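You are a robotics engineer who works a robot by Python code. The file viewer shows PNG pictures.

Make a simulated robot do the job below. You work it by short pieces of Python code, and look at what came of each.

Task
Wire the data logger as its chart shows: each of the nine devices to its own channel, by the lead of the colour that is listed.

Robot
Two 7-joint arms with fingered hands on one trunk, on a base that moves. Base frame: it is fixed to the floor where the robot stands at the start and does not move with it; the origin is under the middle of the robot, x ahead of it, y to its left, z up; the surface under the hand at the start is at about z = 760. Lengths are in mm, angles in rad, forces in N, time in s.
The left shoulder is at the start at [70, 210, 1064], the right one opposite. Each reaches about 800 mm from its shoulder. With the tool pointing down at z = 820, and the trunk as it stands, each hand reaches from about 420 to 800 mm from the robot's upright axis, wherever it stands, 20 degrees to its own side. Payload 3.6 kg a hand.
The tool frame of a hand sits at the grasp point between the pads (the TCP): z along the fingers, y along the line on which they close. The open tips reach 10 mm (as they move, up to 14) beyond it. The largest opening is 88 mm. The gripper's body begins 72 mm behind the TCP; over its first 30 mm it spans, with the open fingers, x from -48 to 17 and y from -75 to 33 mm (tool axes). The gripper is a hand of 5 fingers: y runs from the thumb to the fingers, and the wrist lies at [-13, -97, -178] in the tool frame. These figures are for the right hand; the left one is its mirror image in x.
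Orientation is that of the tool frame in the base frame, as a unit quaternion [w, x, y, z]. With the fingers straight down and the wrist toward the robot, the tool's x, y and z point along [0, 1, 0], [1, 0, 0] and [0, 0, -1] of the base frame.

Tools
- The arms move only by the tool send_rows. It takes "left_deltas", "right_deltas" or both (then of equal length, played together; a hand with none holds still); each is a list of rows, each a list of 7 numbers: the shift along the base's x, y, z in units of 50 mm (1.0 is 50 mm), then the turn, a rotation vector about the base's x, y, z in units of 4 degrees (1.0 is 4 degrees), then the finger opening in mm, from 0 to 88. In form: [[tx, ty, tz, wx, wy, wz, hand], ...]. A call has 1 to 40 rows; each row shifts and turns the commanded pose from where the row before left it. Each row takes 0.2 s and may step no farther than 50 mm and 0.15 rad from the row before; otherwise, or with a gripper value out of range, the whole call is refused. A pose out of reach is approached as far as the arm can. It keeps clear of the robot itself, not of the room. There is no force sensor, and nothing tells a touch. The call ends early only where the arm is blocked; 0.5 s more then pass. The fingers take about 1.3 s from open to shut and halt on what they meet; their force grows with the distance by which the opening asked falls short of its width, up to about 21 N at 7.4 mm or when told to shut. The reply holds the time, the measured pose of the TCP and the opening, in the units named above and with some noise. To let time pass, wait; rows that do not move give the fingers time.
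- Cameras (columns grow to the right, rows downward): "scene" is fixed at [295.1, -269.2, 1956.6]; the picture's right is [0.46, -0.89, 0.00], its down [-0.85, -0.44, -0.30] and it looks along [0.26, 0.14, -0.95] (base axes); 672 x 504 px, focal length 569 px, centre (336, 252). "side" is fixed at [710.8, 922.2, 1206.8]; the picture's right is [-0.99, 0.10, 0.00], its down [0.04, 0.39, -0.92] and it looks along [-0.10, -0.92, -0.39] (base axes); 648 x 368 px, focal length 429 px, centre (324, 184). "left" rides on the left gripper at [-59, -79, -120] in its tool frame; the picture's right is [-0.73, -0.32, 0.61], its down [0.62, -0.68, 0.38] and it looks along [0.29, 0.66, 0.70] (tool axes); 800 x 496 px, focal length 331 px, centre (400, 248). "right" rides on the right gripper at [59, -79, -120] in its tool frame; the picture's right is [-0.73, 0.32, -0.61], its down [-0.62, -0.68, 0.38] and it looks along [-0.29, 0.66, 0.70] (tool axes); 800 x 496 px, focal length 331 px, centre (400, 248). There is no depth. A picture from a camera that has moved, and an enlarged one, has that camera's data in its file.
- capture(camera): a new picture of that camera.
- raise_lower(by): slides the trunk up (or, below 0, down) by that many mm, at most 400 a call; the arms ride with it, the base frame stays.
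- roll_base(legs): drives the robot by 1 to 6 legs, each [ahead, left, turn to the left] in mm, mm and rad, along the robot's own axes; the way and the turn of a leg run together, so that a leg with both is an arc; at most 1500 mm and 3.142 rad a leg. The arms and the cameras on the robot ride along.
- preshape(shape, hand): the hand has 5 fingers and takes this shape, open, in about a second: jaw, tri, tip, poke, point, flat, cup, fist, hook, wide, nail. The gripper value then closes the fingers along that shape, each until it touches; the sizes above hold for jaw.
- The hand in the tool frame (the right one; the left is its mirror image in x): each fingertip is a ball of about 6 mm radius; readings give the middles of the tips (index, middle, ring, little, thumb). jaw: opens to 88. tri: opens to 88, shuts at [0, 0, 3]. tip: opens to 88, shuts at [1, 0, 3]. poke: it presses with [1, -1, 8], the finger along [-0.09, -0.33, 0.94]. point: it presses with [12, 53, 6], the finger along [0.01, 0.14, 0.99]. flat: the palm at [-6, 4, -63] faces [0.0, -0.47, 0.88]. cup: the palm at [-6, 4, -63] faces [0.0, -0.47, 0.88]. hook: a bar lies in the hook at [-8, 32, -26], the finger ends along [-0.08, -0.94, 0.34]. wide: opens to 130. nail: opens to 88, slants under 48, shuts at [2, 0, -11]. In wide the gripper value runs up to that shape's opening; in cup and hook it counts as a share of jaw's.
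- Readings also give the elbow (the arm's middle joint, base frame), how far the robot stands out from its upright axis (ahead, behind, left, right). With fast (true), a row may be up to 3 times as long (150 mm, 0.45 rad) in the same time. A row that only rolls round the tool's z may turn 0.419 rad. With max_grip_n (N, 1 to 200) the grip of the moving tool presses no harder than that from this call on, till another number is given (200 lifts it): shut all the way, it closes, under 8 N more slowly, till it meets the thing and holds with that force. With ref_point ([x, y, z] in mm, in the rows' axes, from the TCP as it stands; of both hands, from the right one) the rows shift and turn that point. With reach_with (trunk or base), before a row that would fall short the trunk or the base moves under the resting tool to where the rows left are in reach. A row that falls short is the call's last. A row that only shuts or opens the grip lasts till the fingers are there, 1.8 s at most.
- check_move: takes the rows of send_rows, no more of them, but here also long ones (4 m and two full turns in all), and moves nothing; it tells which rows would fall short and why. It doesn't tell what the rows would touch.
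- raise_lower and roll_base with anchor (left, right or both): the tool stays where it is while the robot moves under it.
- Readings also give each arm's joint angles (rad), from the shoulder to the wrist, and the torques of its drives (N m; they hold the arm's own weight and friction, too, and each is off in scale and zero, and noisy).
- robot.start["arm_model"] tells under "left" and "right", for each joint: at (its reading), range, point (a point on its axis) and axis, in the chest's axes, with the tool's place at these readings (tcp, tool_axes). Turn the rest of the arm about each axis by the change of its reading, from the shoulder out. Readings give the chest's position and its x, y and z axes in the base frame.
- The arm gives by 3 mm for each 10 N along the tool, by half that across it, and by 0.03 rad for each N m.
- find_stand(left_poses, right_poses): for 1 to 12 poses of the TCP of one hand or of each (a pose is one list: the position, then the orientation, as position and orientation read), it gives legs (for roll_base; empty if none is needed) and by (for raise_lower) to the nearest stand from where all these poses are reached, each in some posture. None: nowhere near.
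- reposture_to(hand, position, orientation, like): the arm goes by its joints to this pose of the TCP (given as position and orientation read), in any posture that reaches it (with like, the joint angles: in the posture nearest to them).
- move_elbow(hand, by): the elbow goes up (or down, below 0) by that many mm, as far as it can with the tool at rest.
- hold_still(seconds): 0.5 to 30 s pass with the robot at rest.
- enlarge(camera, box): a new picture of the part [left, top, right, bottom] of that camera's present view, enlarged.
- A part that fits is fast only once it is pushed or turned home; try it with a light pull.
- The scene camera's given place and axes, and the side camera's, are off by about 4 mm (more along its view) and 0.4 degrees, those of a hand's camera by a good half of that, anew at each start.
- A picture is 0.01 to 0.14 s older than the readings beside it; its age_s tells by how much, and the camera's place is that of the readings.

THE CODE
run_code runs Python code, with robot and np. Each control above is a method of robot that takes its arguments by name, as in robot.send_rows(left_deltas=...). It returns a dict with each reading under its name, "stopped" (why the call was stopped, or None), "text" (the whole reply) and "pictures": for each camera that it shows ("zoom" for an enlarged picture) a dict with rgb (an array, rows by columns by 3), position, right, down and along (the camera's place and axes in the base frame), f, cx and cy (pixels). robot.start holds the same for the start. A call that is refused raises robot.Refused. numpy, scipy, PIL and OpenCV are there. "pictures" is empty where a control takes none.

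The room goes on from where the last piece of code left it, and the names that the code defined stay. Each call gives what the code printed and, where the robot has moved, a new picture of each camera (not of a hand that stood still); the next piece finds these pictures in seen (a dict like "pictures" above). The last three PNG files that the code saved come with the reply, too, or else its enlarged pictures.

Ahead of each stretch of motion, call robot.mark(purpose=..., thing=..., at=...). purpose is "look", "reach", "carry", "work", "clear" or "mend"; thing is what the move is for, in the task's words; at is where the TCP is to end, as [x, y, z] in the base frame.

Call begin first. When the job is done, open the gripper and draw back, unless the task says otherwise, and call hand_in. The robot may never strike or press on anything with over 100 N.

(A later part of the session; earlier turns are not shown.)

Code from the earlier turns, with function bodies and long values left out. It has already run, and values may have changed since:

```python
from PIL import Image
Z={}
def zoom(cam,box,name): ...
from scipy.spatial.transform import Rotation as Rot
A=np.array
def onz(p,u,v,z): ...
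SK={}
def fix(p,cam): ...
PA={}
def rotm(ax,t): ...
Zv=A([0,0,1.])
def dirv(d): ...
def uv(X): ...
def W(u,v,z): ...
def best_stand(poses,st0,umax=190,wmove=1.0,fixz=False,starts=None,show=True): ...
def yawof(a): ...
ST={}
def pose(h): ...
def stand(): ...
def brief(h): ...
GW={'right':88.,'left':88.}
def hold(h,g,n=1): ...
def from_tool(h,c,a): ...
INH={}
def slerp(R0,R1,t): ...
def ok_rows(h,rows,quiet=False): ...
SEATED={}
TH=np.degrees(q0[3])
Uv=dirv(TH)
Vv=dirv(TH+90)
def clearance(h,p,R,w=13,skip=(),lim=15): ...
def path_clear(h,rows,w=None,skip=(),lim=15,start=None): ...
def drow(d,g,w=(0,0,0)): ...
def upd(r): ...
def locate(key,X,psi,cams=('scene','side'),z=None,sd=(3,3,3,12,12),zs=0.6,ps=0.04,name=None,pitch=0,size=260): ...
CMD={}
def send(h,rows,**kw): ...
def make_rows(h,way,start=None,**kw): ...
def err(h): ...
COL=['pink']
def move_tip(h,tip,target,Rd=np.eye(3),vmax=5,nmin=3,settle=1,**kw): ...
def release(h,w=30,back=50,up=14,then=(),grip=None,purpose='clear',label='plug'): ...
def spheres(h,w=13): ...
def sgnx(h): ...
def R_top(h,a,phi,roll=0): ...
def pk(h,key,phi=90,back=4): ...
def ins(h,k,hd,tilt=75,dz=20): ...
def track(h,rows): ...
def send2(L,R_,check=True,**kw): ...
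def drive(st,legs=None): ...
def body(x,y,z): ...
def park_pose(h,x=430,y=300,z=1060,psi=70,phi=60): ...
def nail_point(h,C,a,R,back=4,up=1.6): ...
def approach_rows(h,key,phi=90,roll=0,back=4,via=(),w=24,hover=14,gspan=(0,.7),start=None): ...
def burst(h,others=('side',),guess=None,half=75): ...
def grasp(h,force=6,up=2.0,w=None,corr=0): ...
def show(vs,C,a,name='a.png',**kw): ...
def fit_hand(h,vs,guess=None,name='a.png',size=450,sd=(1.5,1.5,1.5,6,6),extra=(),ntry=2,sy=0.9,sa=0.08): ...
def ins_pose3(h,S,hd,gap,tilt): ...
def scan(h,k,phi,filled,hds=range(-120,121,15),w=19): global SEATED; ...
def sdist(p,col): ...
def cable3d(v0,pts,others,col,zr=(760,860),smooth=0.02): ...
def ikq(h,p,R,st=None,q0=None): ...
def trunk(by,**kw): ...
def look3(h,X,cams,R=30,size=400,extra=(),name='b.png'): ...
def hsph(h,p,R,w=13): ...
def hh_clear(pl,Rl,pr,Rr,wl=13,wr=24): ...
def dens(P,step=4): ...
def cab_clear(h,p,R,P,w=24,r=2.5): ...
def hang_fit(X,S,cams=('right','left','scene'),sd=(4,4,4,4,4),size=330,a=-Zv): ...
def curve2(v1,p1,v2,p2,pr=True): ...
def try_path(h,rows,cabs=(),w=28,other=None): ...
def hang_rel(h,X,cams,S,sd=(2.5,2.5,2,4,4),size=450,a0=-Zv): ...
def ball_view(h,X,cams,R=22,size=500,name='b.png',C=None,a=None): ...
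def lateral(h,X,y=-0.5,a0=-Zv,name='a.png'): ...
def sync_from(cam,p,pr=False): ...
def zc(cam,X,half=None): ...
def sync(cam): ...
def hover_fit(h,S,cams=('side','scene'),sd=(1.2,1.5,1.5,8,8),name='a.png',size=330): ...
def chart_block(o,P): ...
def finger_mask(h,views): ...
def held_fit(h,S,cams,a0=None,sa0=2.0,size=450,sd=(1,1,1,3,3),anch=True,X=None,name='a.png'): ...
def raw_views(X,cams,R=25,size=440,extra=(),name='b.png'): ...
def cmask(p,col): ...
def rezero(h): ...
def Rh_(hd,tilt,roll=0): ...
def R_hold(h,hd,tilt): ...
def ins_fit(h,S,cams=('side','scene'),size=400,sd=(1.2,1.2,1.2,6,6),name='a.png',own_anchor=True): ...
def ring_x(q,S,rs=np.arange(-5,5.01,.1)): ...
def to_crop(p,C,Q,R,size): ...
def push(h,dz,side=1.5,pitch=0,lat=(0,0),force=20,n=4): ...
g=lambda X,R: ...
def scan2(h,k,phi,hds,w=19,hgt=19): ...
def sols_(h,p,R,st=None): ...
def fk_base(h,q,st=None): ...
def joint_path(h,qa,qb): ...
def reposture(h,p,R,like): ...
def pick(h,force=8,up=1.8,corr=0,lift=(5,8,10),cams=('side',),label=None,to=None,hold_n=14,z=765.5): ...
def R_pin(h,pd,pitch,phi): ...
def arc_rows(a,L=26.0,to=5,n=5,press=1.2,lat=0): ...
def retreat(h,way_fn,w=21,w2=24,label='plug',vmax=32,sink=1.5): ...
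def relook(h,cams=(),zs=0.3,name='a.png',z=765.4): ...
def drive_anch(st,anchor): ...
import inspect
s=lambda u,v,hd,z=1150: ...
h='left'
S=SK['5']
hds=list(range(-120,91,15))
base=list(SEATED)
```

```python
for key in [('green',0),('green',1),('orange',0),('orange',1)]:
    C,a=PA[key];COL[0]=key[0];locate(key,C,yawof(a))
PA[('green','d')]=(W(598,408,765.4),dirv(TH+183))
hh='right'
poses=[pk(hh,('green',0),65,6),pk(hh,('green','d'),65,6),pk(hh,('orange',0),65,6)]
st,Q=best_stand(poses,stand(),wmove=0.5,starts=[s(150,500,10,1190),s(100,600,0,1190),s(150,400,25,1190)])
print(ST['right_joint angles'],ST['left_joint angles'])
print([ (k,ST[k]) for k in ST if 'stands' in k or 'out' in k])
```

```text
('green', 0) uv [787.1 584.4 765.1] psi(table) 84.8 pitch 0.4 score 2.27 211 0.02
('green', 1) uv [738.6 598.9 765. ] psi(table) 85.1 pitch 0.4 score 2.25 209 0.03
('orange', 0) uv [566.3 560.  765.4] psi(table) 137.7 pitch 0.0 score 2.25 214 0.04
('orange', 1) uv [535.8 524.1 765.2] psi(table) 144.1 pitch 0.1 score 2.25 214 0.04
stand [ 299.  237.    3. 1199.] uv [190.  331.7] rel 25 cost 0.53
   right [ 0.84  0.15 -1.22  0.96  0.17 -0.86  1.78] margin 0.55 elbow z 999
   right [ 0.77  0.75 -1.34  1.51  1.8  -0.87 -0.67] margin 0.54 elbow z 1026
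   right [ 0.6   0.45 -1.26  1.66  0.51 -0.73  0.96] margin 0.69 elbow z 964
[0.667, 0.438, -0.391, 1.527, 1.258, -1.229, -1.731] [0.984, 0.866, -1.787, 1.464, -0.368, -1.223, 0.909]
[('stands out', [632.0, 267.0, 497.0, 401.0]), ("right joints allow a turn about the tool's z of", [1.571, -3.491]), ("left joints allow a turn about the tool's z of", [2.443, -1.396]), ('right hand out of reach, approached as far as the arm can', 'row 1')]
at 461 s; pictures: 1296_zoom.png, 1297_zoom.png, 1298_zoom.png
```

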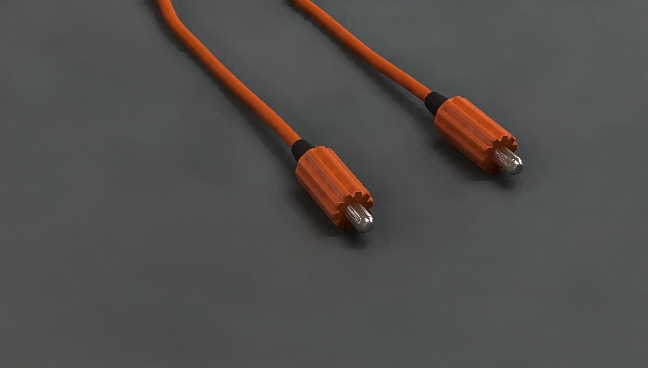

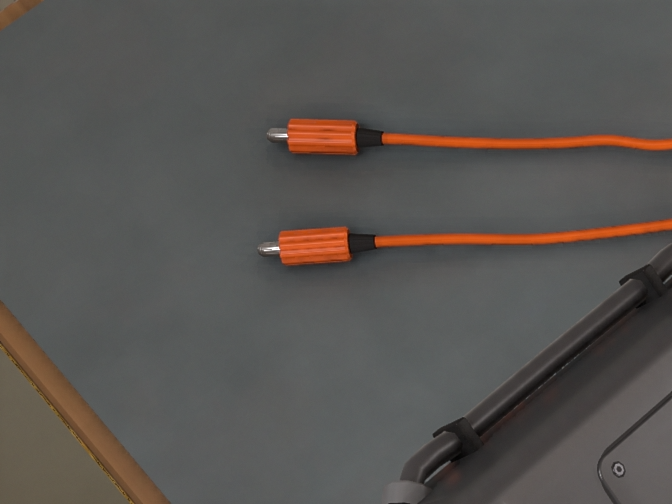

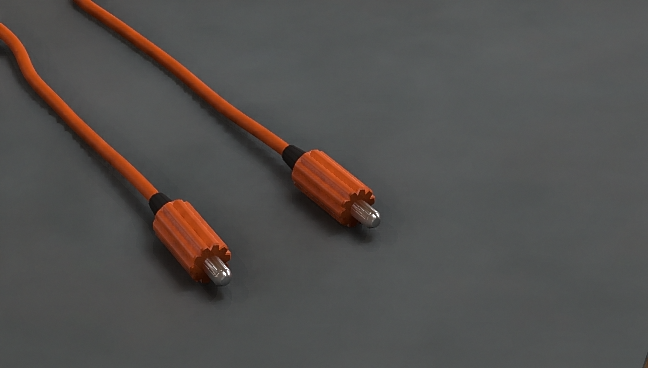

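```python
STN=s(190,335,24,1191)
def to_now(p,R,stn):
    s0=stand();Rz=rotm(Zv,np.radians(s0[2]-stn[2]));return Rz@(p-[stn[0],stn[1],0])+[s0[0],s0[1],0],Rz@R
h='left';p0,R0=CMD[h];pm=pose(h)[0]-Zv*1.5;f=dirv(TH+38)
pp,Rp=park_pose('left',420,330,1110)
way=[(pm-f*24+Zv*5,R0),(pm-f*62+Zv*40,slerp(R0,Rp,.08)),(pm-f*110+Zv*130,slerp(R0,Rp,.35)),(pp,Rp)]
rowsL=[drow(pm-p0,0),drow([0,0,0],21)]+make_rows(h,way,start=(pm,R0),grip=24,vmax=32,gspan=(.3,.6))
print(len(rowsL),path_clear(h,rowsL[2:],start=(pm,R0)),ok_rows(h,rowsL),uv(pp))
_,pg,Rg=poses[0];pr,Rr=to_now(pg+Zv*230-dirv(TH+24)*60,Rg,STN)
rezero('right')
rowsR=make_rows('right',[(pr,Rr)],grip=24,vmax=25);print(len(rowsR),ok_rows('right',rowsR),uv(pr),path_clear('right',rowsR))
print(hh_clear(pp,Rp,pr,Rr))
```

```text
left hand would fall short: row 11, 12, 13, 14, 15, 16, 17, 18, 19, 20 (row 11: the arm would meet the robot's body; short by 11.0 mm and 0.052 rad; another posture of the arm reaches the last pose; with reach_with the robot looks for a place from which the rows are in reach)
left fingertips at the last pose, as now bent (base frame): [[702.0, -203.0, 1121.0], [710.0, -174.0, 1151.0], [716.0, -160.0, 1148.0], [721.0, -150.0, 1147.0], [689.0, -190.0, 1122.0]]
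20 {'table': (12.3, 27, 0), 'logger': (8.5, 17, 0), 'plug5': (4.4, 0, 0)} False [ 716.6   72.4 1110. ]
sync right [-1.13  2.3   0.02] [-0.31  0.15 -0.11]
23 True [ 675.  -310.1  985.5] {}
(np.float64(299.3), (np.int64(17), np.int64(27)))
at 461 s; pictures: scene, side
```

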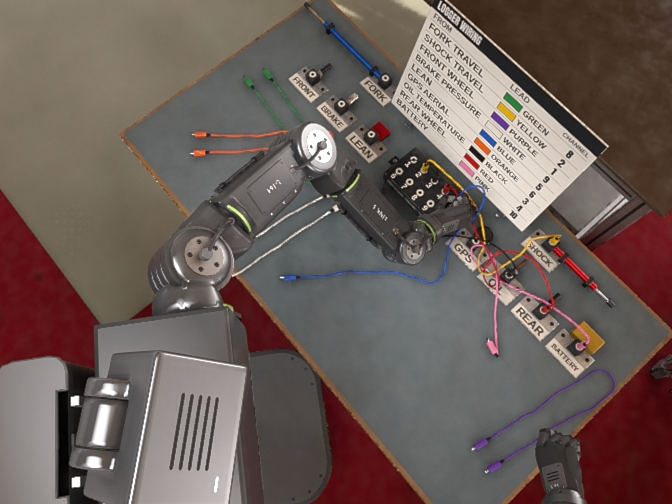

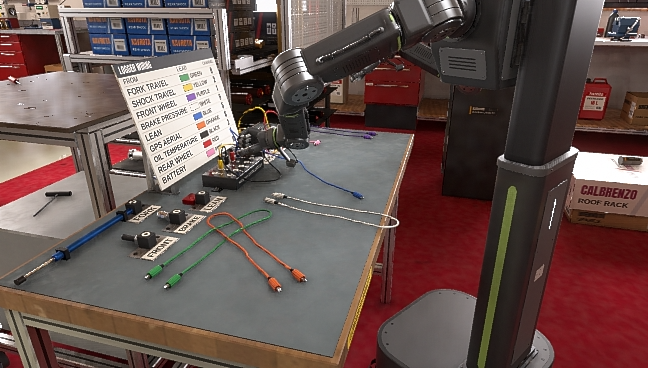

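```python
for (x,y,z,psi,phi) in [(500,330,1060,70,60),(520,360,1040,90,60),(540,380,1020,110,60),(520,330,1020,130,55)]:
    pp,Rp=park_pose('left',x,y,z,psi,phi)
    way=[(pm-f*24+Zv*5,R0),(pm-f*58+Zv*42,slerp(R0,Rp,.1)),(pm-f*80+Zv*125,slerp(R0,Rp,.45)),(pp,Rp)]
    rowsL=[drow(pm-p0,0),drow([0,0,0],21)]+make_rows(h,way,start=(pm,R0),grip=24,vmax=32,gspan=(.3,.6))
    print((x,y,z,psi),len(rowsL),path_clear(h,rowsL[2:],start=(pm,R0)),ok_rows(h,rowsL,quiet=True),uv(pp))
```

```text
(500, 330, 1060, 70) 20 {'table': (12.1, 27, 0), 'logger': (8.4, 17, 0), 'plug5': (4.4, 0, 0)} True [ 784.7   30.4 1060. ]
(520, 360, 1040, 90) 20 {'table': (12.1, 27, 0), 'logger': (8.3, 17, 0), 'plug5': (4.1, 0, 0)} True [ 817.5   45.4 1040. ]
(540, 380, 1020, 110) 19 {'table': (12.2, 27, 0), 'logger': (8.4, 17, 0), 'plug5': (4.6, 0, 0)} True [ 845.    51.8 1020. ]
(520, 330, 1020, 130) 20 {'table': (12.2, 27, 0), 'logger': (8.4, 17, 0), 'plug5': (4.6, 0, 0)} True [ 801.7   19.8 1020. ]
at 461 s; pictures: scene, side
```

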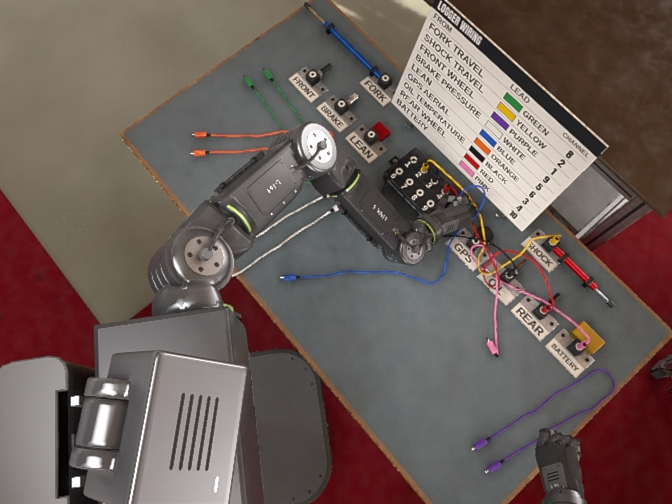

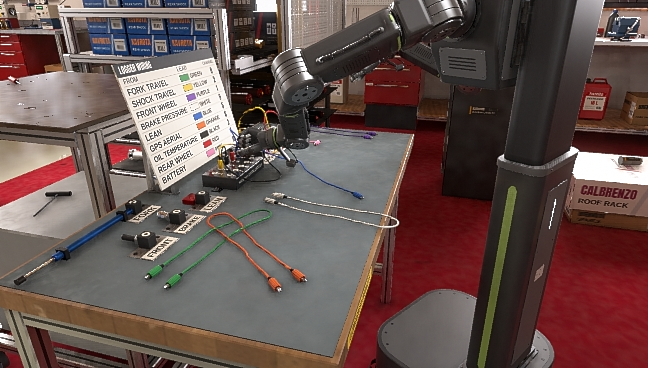

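```python
pp,Rp=park_pose('left',500,330,1060,70,60)
way=[(pm-f*24+Zv*5,R0),(pm-f*58+Zv*42,slerp(R0,Rp,.1)),(pm-f*80+Zv*125,slerp(R0,Rp,.45)),(pp,Rp)]
rowsL=[drow(pm-p0,0),drow([0,0,0],21)]+make_rows(h,way,start=(pm,R0),grip=24,vmax=32,gspan=(.3,.6))
robot.mark(purpose='clear',thing='blue plug in channel 5',at=pp.tolist())
print(send2(rowsL,rowsR));GW['left']=24;brief('left');brief('right')
zoom('scene',[380,150,540,300],'z1');zoom('side',[215,100,325,190],'z2')
for n_,z_ in zip('ab',('z1','z2')): Image.fromarray(Z[z_]['rgb']).save(n_+'.png')
```

```text
True
left [ 741.5 -264.6 1060.3] w 23.1 q [ 1.24  1.55 -1.17  2.1   1.28 -0.87  1.19] elb [ 657.  161. 1191.] tips [-1.9, 17.9, -9.6] [-1.8, -18.8, -10.6] t 466.5
right [ 511.5 -540.4  984.3] w 23.6 q [ 1.35  0.47 -1.47  1.78  0.65 -1.41  2.  ] elb [ 123. -532. 1131.] tips [1.8, 17.7, -9.8] [2.4, -18.0, -11.9] t 466.5
at 466 s; pictures: scene, right, left, side, z2.png, a.png, b.png
```

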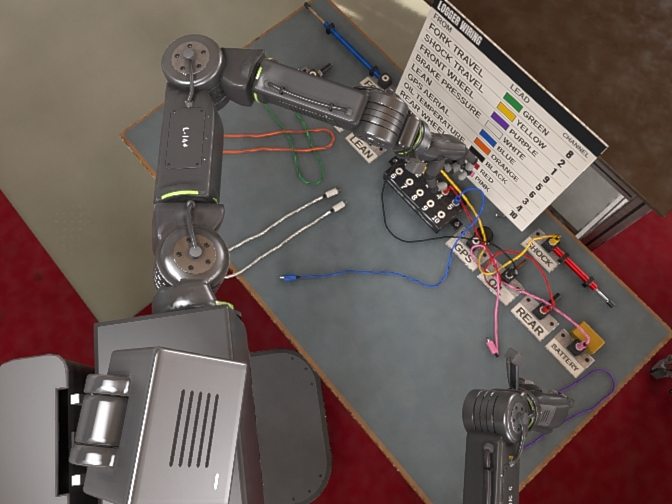

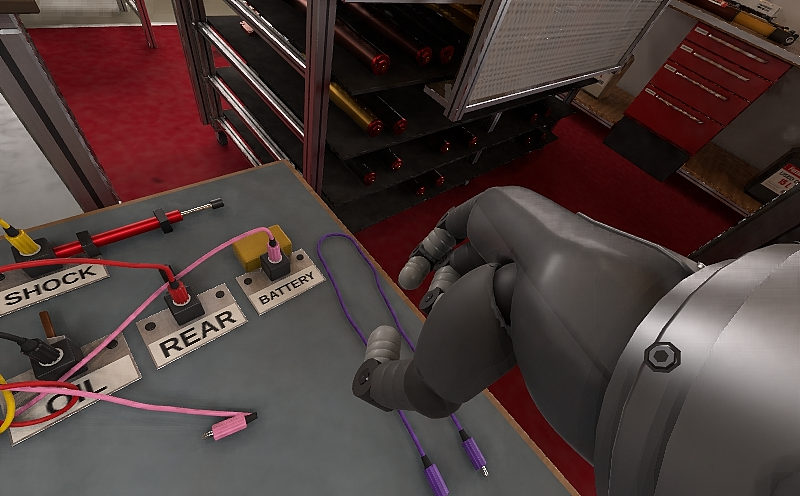

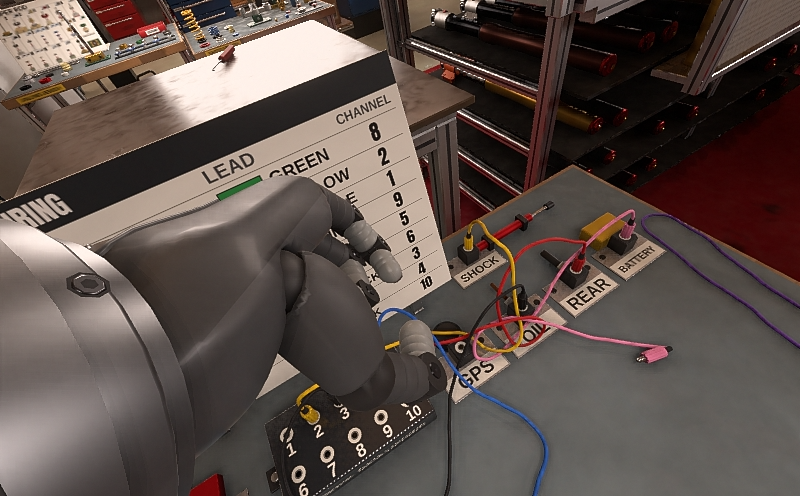

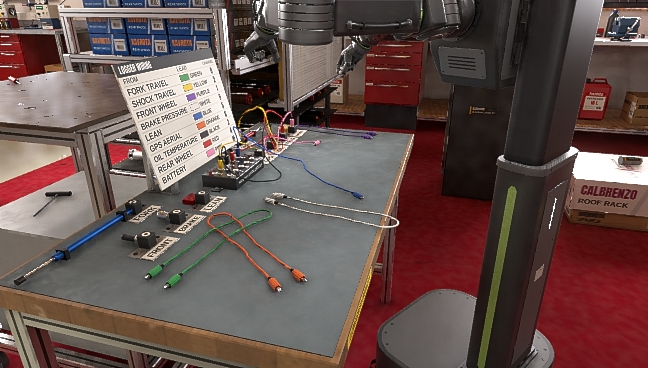

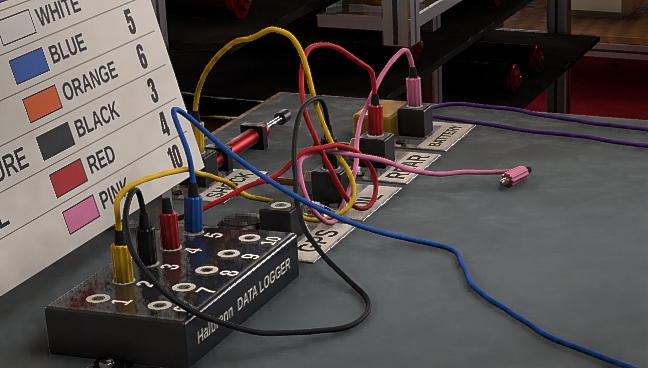

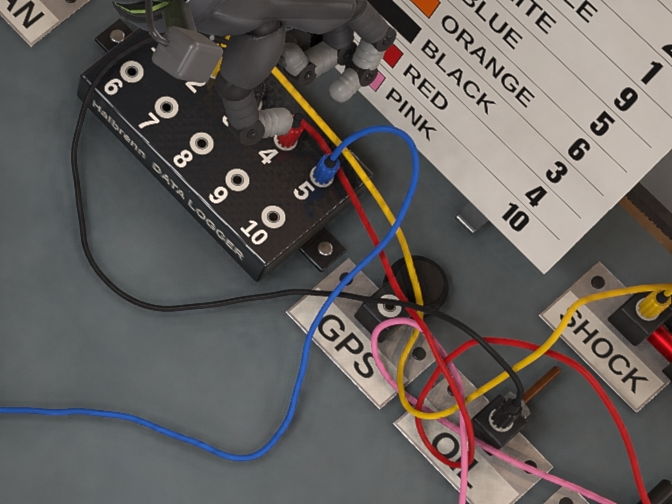

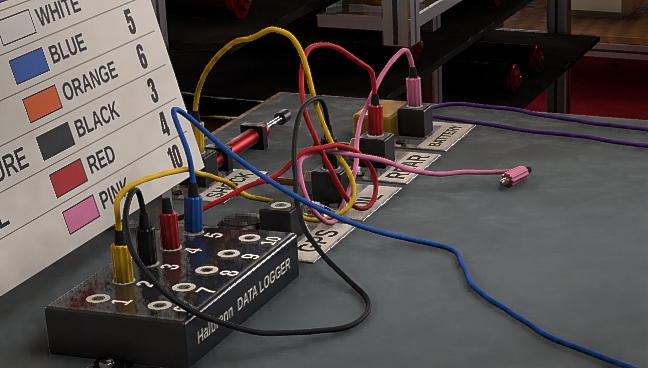

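```python
h='right';key=('green',0)
robot.mark(purpose='reach',thing='green plug',at=poses[0][1].tolist())
drive(STN);rezero(h)
rows=approach_rows(h,key,65,0,back=6,w=24)
if ok_rows(h,rows):
    send(h,rows+hold(h,24,1));GW[h]=24;brief(h);print(err(h))
    relook(h,cams=('side',))
```

```text
stand [192.4 335.7] 24.1 1193.8 [array([-0.42,  1.95,  2.1 ]), array([ 0.61,  1.62, -0.74])]
sync right [-0.87 -0.19  0.88] [0.22 0.05 0.08]
8 rows; path {'table': (14.6, 0, 7)} at grasp {'table': (0.8, 0)}
right [946.7 247.3 768.5] w 23.6 q [ 1.1   0.23 -1.69  1.09  0.41 -0.85  2.08] elb [ 653.    2. 1048.] tips [1.8, 17.7, -9.8] [2.4, -18.0, -11.9] t 471.9
(array([ 0.01, -1.02, -1.14]), array([-0.15,  0.47,  0.57]))
relook shift [-0.   0.8 -0.1] dpsi 0.0 score 1.66
at 472 s; pictures: scene, right, left, side, a.png
```

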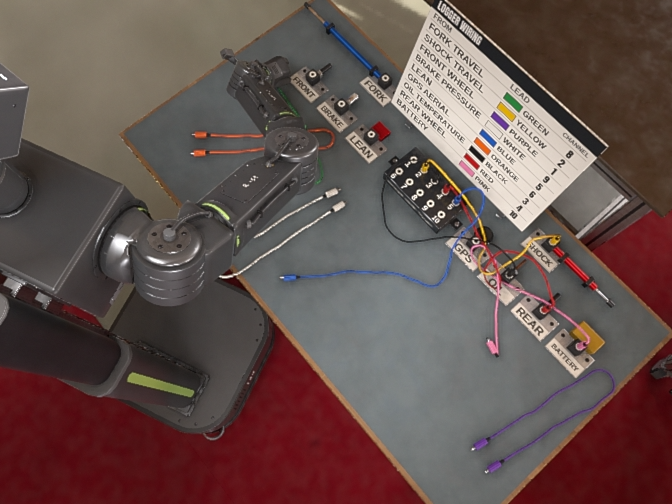

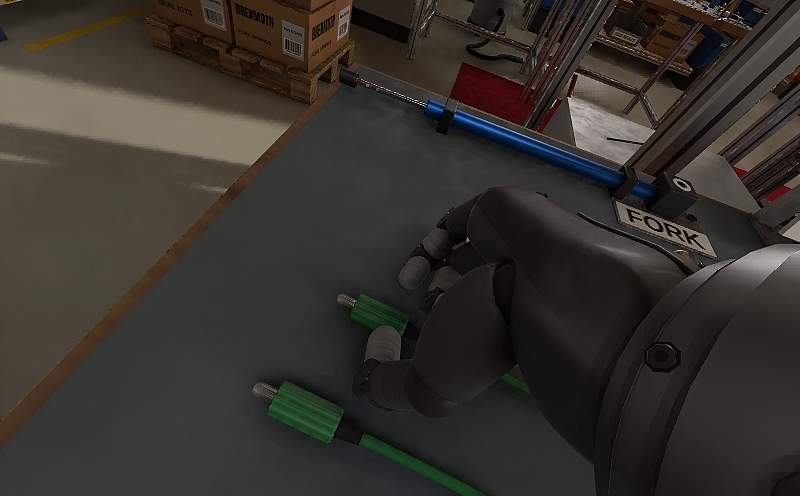

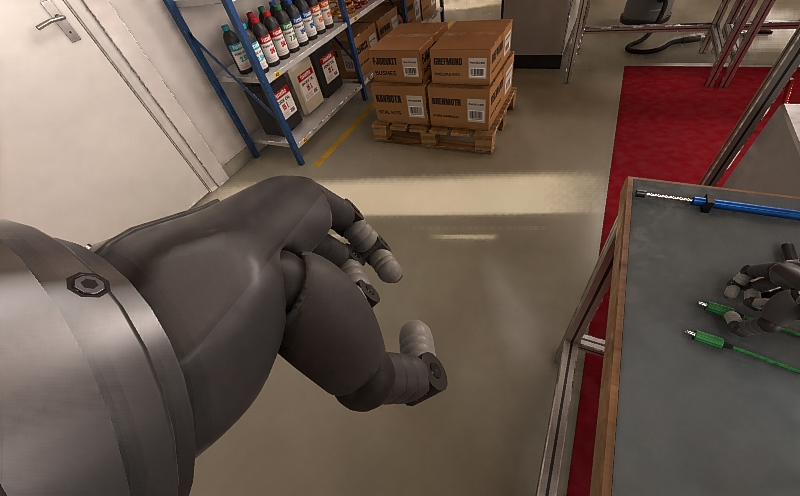

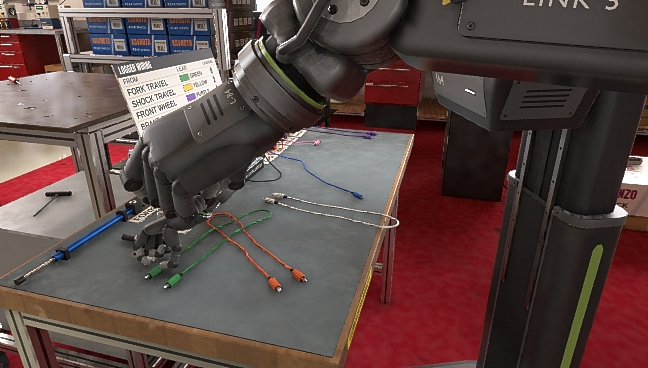

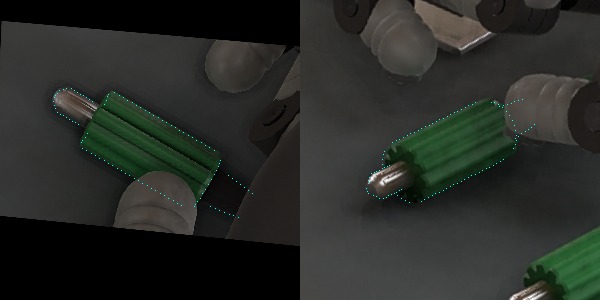

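```python
SK['_tmp']=W(598,408,745)
pick(h,label='green plug, off the orange lead',to='_tmp',hold_n=10);del SK['_tmp']
```

```text
sync right [0. 0. 0.] [ 0. -0. -0.]
closed err [-1.31 -1.18 -1.19] z [765.6 766. ] dF [ 5.1  4.3 -3.4]
right [945.6 247.8 755.1] w 10.6 q [ 1.07  0.2  -1.69  1.03  0.41 -0.83  2.07] elb [ 650.   14. 1043.] tips [3.6, 10.2, -10.0] [1.9, -12.6, -10.9] t 474.3
c [ 6.48 -2.76 -7.4 ] phi 67.9 ay -3.9 along 4.77 out 1.41 score 1.56
at 475 s; pictures: scene, right, side, a.png
```

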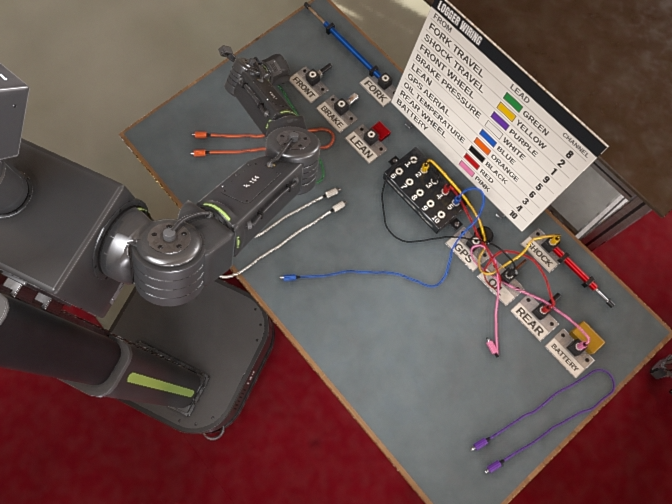

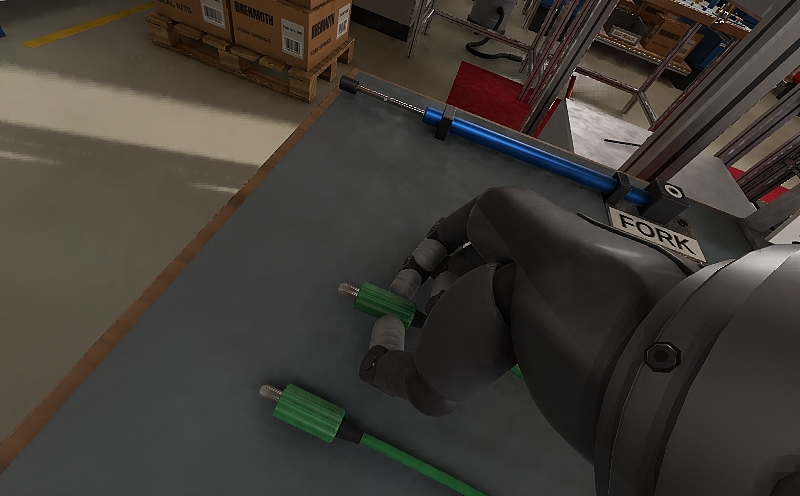

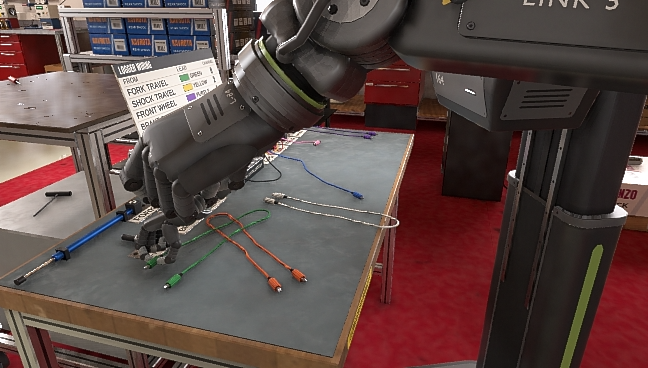

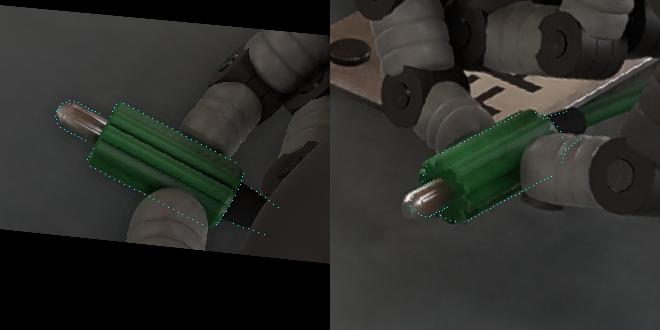

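```python
c_in,a_in=INH[h];p0,R0=CMD[h]
def plug_pose(C,psi):
    a=dirv(TH+psi);ph=np.degrees(np.arctan2(a_in[0],a_in[2]));R=R_top(h,a,ph);return C-R@c_in,R
Bp=A([765,385.])
way=[]
for ang,rad,z in [(95,180,830),(120,162,862),(148,160,855),(168,168,815),(172,174,781)]:
    u_,v_=Bp+rad*A([np.cos(np.radians(ang)),np.sin(np.radians(ang))]);way.append(plug_pose(W(u_,v_,z),ang+(ang-85)*0.12))
rows=make_rows(h,way,vmax=25)+hold(h,0,1)
print(len(rows),path_clear(h,rows))
if ok_rows(h,rows):
    send(h,rows);brief(h);print(err(h))
    zoom('side',[130,185,330,300],'z1');Image.fromarray(Z['z1']['rgb']).save('b.png')
    held_fit(h,None,('side',),size=330)
```

```text
19 {}
right [705.3 161.8 771.4] w 7.3 q [ 1.21  0.78 -1.93  1.65  2.07 -0.54 -0.69] elb [ 609. -150. 1095.] tips [3.3, 7.8, -10.1] [3.8, -11.7, -12.3] t 480.7
(array([-0.87,  0.18, -0.3 ]), array([-0.48,  0.18,  0.55]))
c [ 6.4  -1.48 -6.36] phi 68.3 ay 0.5 along 4.44 out 3.44 score 1.46
at 481 s; pictures: scene, right, side, z1.png, b.png, a.png
```

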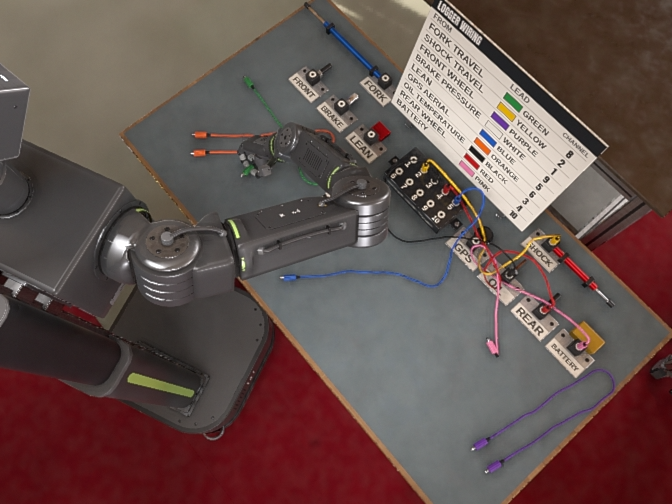

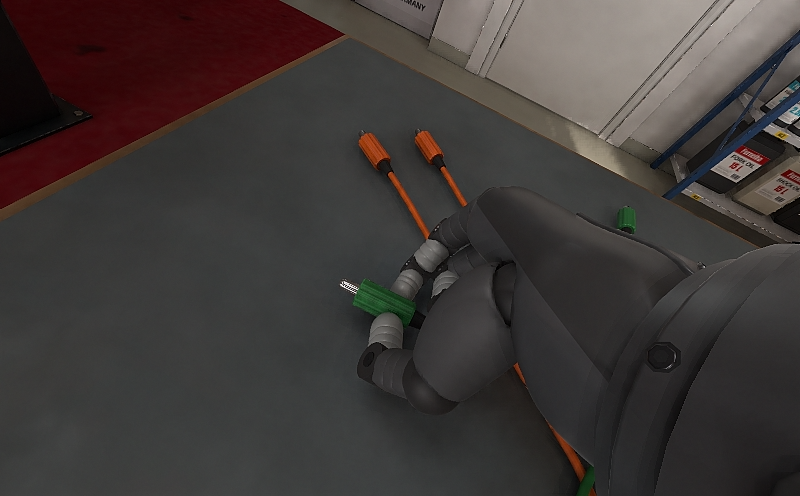

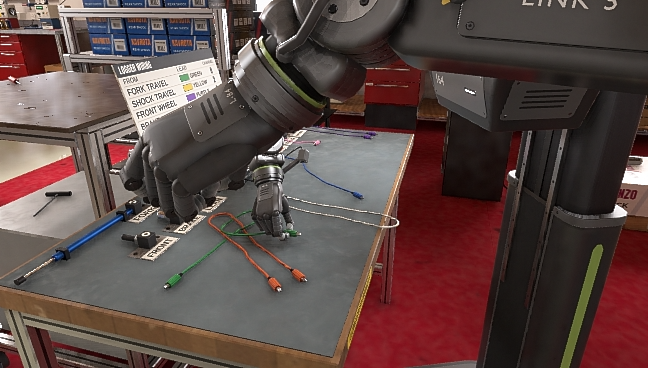

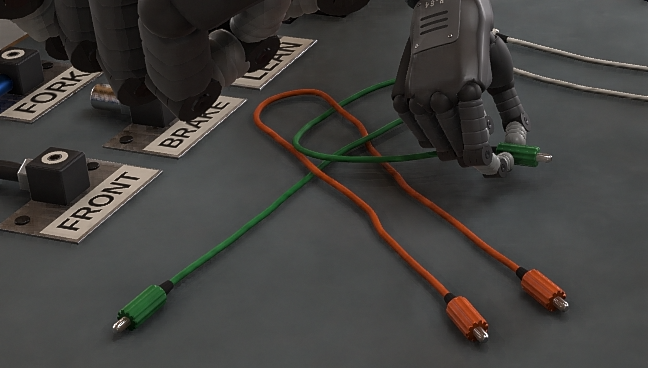

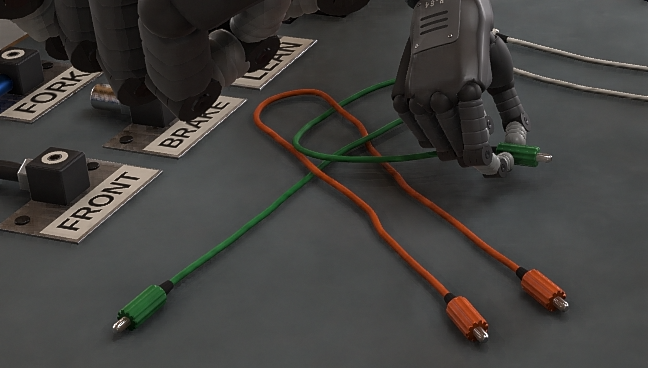

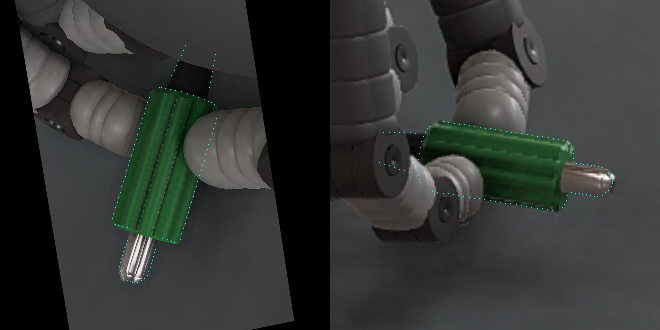

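```python
c_in,a_in=INH[h];C,a=from_tool(h,*INH[h]);print(uv(C),yawof(a)-TH)
rezero(h)
p1,R1=plug_pose(W(566,374,770),190)
rows=make_rows(h,[(p1,R1)],vmax=12)+hold(h,0,1)
print(clearance(h,p1,R1))
if ok_rows(h,rows):
    send(h,rows);brief(h);print(err(h))
    zoom('side',[170,185,310,290],'z1');Image.fromarray(Z['z1']['rgb']).save('b.png')
```

```text
[591.6 410.4 780.1] 182.66479040595672
sync right [0. 0. 0.] [0. 0. 0.]
{'table': (7.1, 0)}
right [668.7 138.6 760.2] w 7.0 q [ 1.18  0.84 -1.95  1.72  2.07 -0.58 -0.83] elb [ 593. -168. 1094.] tips [3.3, 7.8, -10.1] [3.0, -13.1, -10.6] t 482.3
(array([ 0.52,  0.61, -1.52]), array([-0.28, -0.13,  0.02]))
at 482 s; pictures: scene, right, side, z1.png, b.png
```

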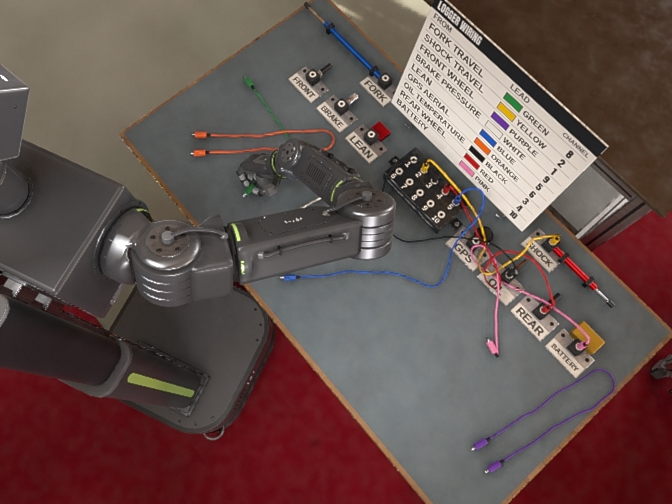

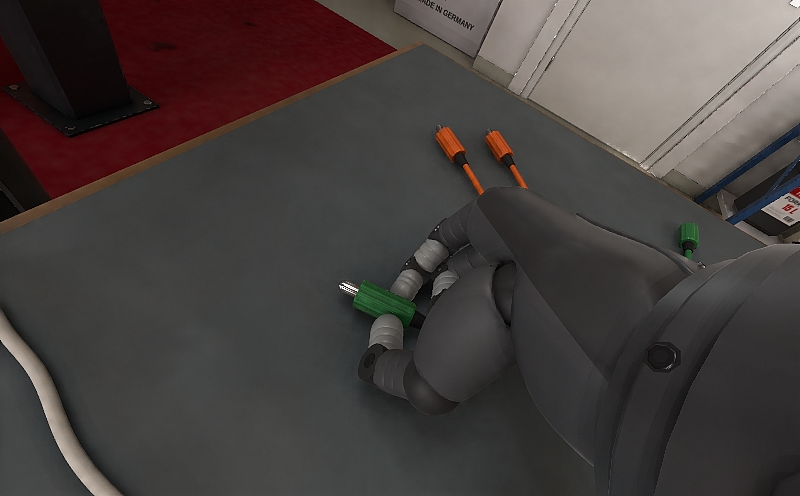

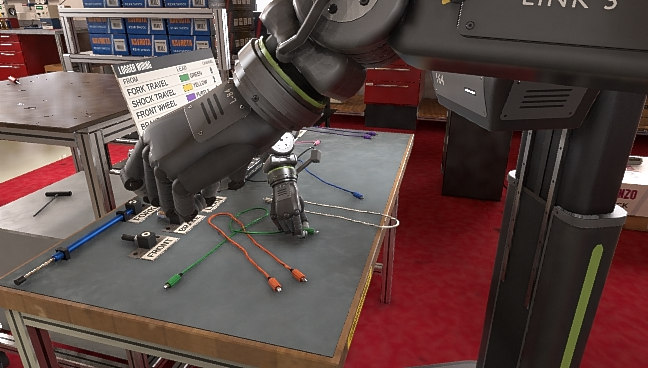

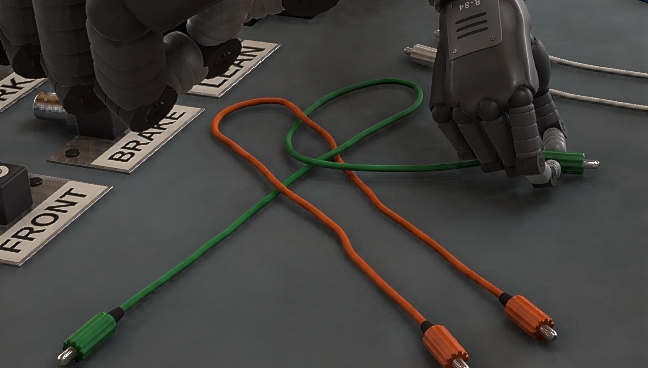

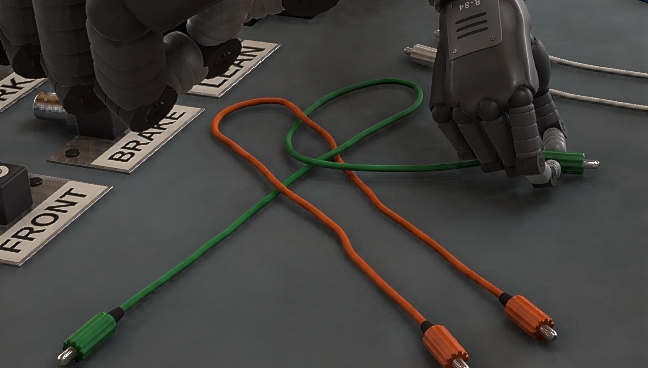

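```python
send(h,[drow(-Zv*1.7,0)]*2+[drow([0,0,0],22)]);GW[h]=22
p0,R0=CMD[h]
robot.mark(purpose='clear',thing='green plug',at=(p0+Zv*170).tolist())
send(h,[drow(Zv*8,24),drow(Zv*17,24)]);GW[h]=24
for key in [('purple',0),('purple',1)]:
    C,a=PA[key];COL[0]=key[0];im=locate(key,C,yawof(a))
Image.fromarray(im).save('a.png')
posesP=[pk('left',('purple',0),65,6),pk('right',('purple',1),65,6)]
st,Q=best_stand(posesP,stand(),wmove=0.5,starts=[s(100,-300,-10,1190),s(50,-350,0,1190),s(150,-200,-25,1190)])
posesI=[ins('right','1',-38,68),ins('left','FRONT',25,68)]
st2,Q2=best_stand(posesI,stand(),wmove=0.2,starts=[s(190,340,0,1190)])
```

```text
('purple', 0) uv [ 576.3 -351.4  765.2] psi(table) 168.2 pitch 0.1 score 2.38 216 0.02
('purple', 1) uv [ 566.9 -398.5  765. ] psi(table) 168.4 pitch -0.4 score 2.33 213 0.03
stand [  79. -314.  -30. 1197.] uv [ 190.  -262.6] rel -9 cost 0.98
   left [ 1.01  0.29 -1.62  1.18  1.97 -1.01 -0.89] margin 0.41 elbow z 1032
   right [ 0.96  0.61 -1.57  1.39  1.97 -0.99 -0.93] margin 0.43 elbow z 1041
stand [ 300.  238.  -17. 1192.] uv [190.  332.7] rel 5 cost 0.01
   right [ 0.63  0.41 -0.92  1.18 -0.56 -0.62  0.14] margin 0.79 elbow z 966
   left [ 0.73  0.37 -1.1   1.11 -0.54 -0.3   0.13] margin 0.78 elbow z 977
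at 485 s; pictures: scene, right, side, a.png
```

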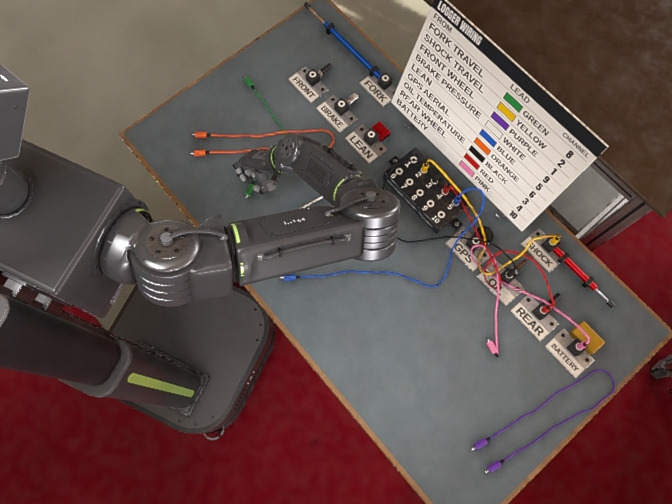

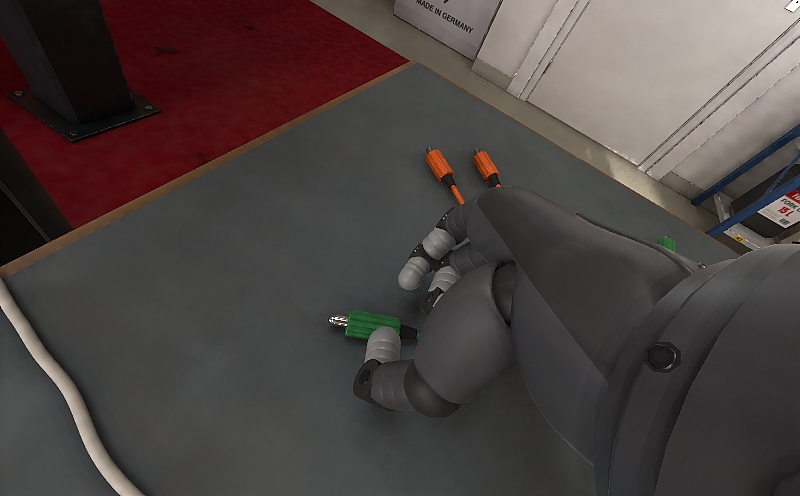

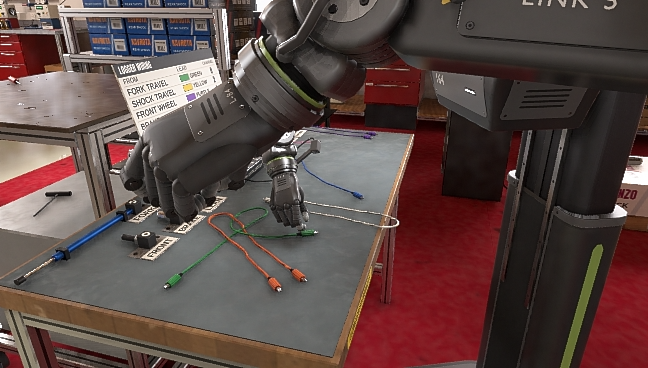

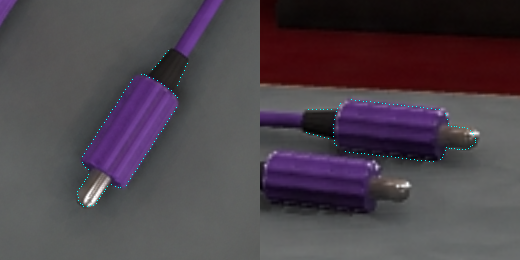

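```python
r=robot.capture(camera='side');vS=fix(r['pictures']['side'],'side') if len(inspect.signature(fix).parameters)>1 else fix(r['pictures']['side'])
for px in [(387,302),(383,300),(393,300)]: print(px,uv(onz(vS,*px,0)))
zoom('side',[340,200,560,368],'z1');zoom('scene',[60,230,330,470],'z2')
Image.fromarray(Z['z1']['rgb']).save('a.png');Image.fromarray(Z['z2']['rgb']).save('b.png')
vC=seen['scene']
s0=stand();Rz=rotm(Zv,np.radians(-s0[2]))
for z in (150,250):
    print(z,[np.round(Rz@(onz(vC,*px,z)-[s0[0],s0[1],z]))[:2].tolist() for px in [(272,335),(262,305),(235,422),(205,432),(150,415)]])
print({k:v for k,v in robot.start.items() if 'stand' in k})
```

```text
(387, 302) [ 472.2 -430.6    0. ]
(383, 300) [ 491.2 -439.6    0. ]
(393, 300) [ 448.7 -451.7    0. ]
150 [[143.0, -203.0], [215.0, -129.0], [-141.0, -222.0], [-206.0, -154.0], [-234.0, 22.0]]
250 [[133.0, -220.0], [202.0, -150.0], [-135.0, -238.0], [-196.0, -174.0], [-223.0, -7.0]]
{'stands out': [585.0, 267.0, 503.0, 507.0]}
at 485 s; pictures: z2.png, a.png, b.png
```

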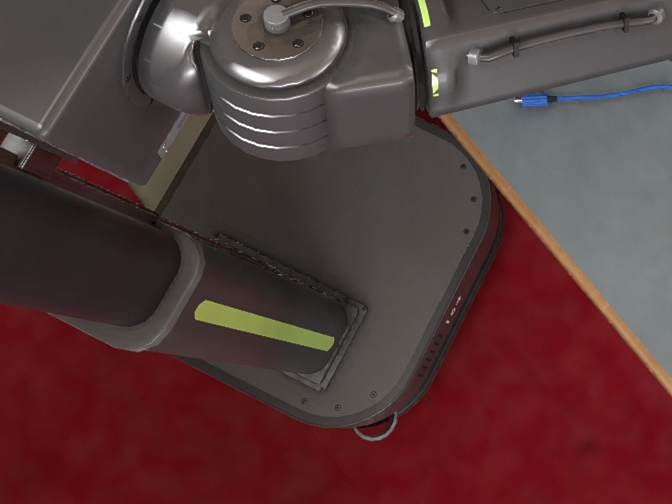

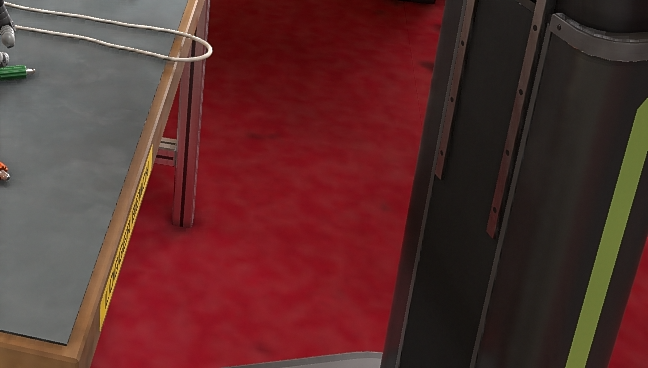

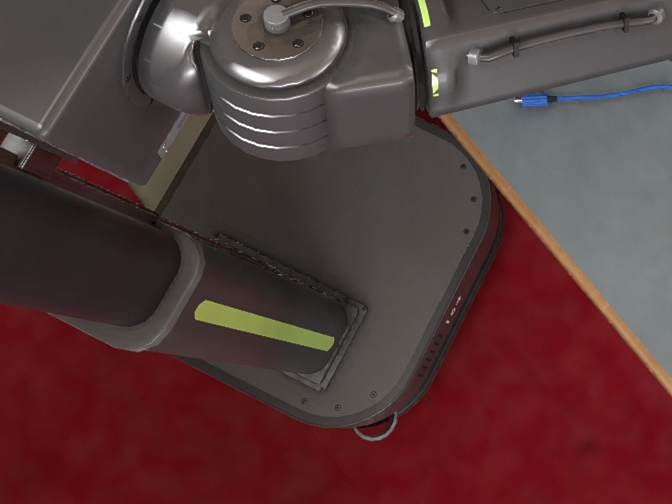

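```python
st,Q=best_stand(posesP,s(160,-265,-9,1194),umax=160,wmove=1,fixz=True)
STN=A([*st[:3],stand()[3]])
_,pl,Rl=posesP[0];_,pr,Rr=posesP[1]
pl_,Rl_=to_now(pl+Zv*190+dirv(STN[2]+90)*60+dirv(STN[2])*30,Rl,STN);pr_,Rr_=to_now(pr+Zv*210-dirv(STN[2]+90)*210+dirv(STN[2])*30,Rr,STN)
rezero('left');rezero('right')
rowsR=make_rows('right',[(CMD['right'][0]+Zv*70,CMD['right'][1]),(pr_,Rr_)],grip=24,vmax=28)
rowsL=make_rows('left',[(pl_,Rl_)],grip=24,vmax=28)
print(len(rowsL),len(rowsR),uv(pl_),uv(pr_),path_clear('left',rowsL),path_clear('right',rowsR))
def both_clear(L,R_):
    n=max(len(L),len(R_));pL,RL=CMD['left'];pR,RR=CMD['right'];m=999
    for i in range(n):
        if i<len(L): pL=pL+A(L[i][:3])*50;RL=Rot.from_rotvec(A(L[i][3:6])*np.radians(4)).as_matrix()@RL
        if i<len(R_): pR=pR+A(R_[i][:3])*50;RR=Rot.from_rotvec(A(R_[i][3:6])*np.radians(4)).as_matrix()@RR
        m=min(m,hh_clear(pL,RL,pR,RR)[0])
    return m
print(both_clear(rowsL,rowsR),ok_rows('left',rowsL),ok_rows('right',rowsR))
```

```text
stand [  28. -361.  -34. 1194.] uv [ 160.1 -324.4] rel -12 cost 0.53
   left [ 1.03  0.5  -1.62  1.25  2.05 -1.04 -1.  ] margin 0.37 elbow z 1043
   right [ 1.01  0.33 -1.6   1.17  1.98 -1.01 -0.9 ] margin 0.4 elbow z 1032
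sync left [ 0.05 -0.06 -0.55] [-0.08 -0.02  0.21]
sync right [-1.13  0.59 -0.09] [-0.27  0.07  0.28]
18 11 [550.8 625.6 945.6] [681.  336.3 965.5] {} {}
220.4 True True
at 485 s; pictures: scene, side
```

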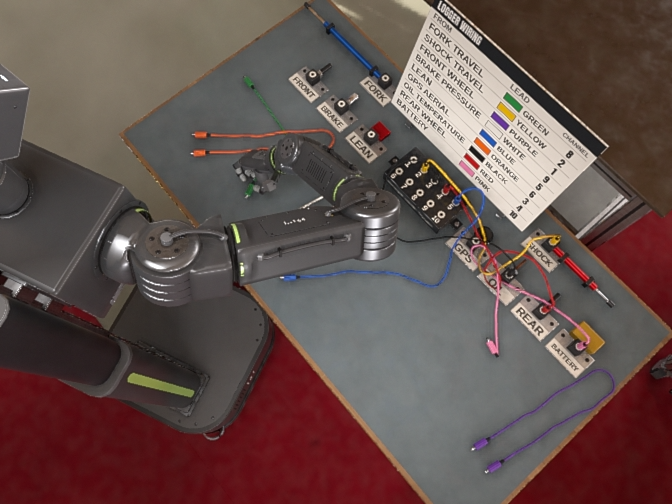

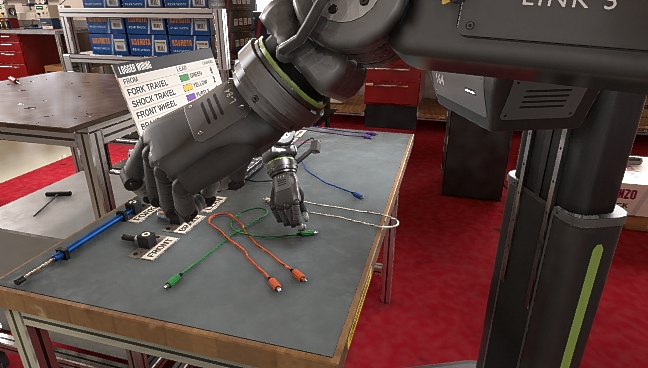

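```python
robot.mark(purpose='reach',thing='purple plug',at=pl.tolist())
print(send2(rowsL,rowsR))
drive(STN)
h='left';rezero(h)
rows=approach_rows(h,('purple',0),65,0,back=6,w=24)
print(both_clear(rows,[]))
if ok_rows(h,rows):
    send(h,rows+hold(h,24,1));GW[h]=24;brief(h);print(err(h))
    relook(h,cams=('side',))
```

```text
True
stand [ 159.3 -317.6] -11.6 1196.4 [array([ 0.43, -0.89, -0.24]), array([-0.22, -2.71, -1.02])]
sync left [1.53 0.13 0.91] [ 0.04 -0.01  0.18]
7 rows; path {'table': (15.0, 17, 6)} at grasp {'table': (0.9, 0)}
191.8
left [ 405.  -544.2  768.8] w 23.1 q [ 1.04  0.52 -1.62  1.32  2.03 -1.01 -0.94] elb [ 476. -244. 1045.] tips [-1.9, 17.9, -9.6] [-1.8, -18.8, -10.6] t 497.0
(array([-1.62, -2.05, -0.94]), array([-0.59,  0.23,  0.31]))
relook shift [-0.4  1.3  0.2] dpsi 0.4 score 1.9
at 497 s; pictures: scene, right, left, side, a.png
```

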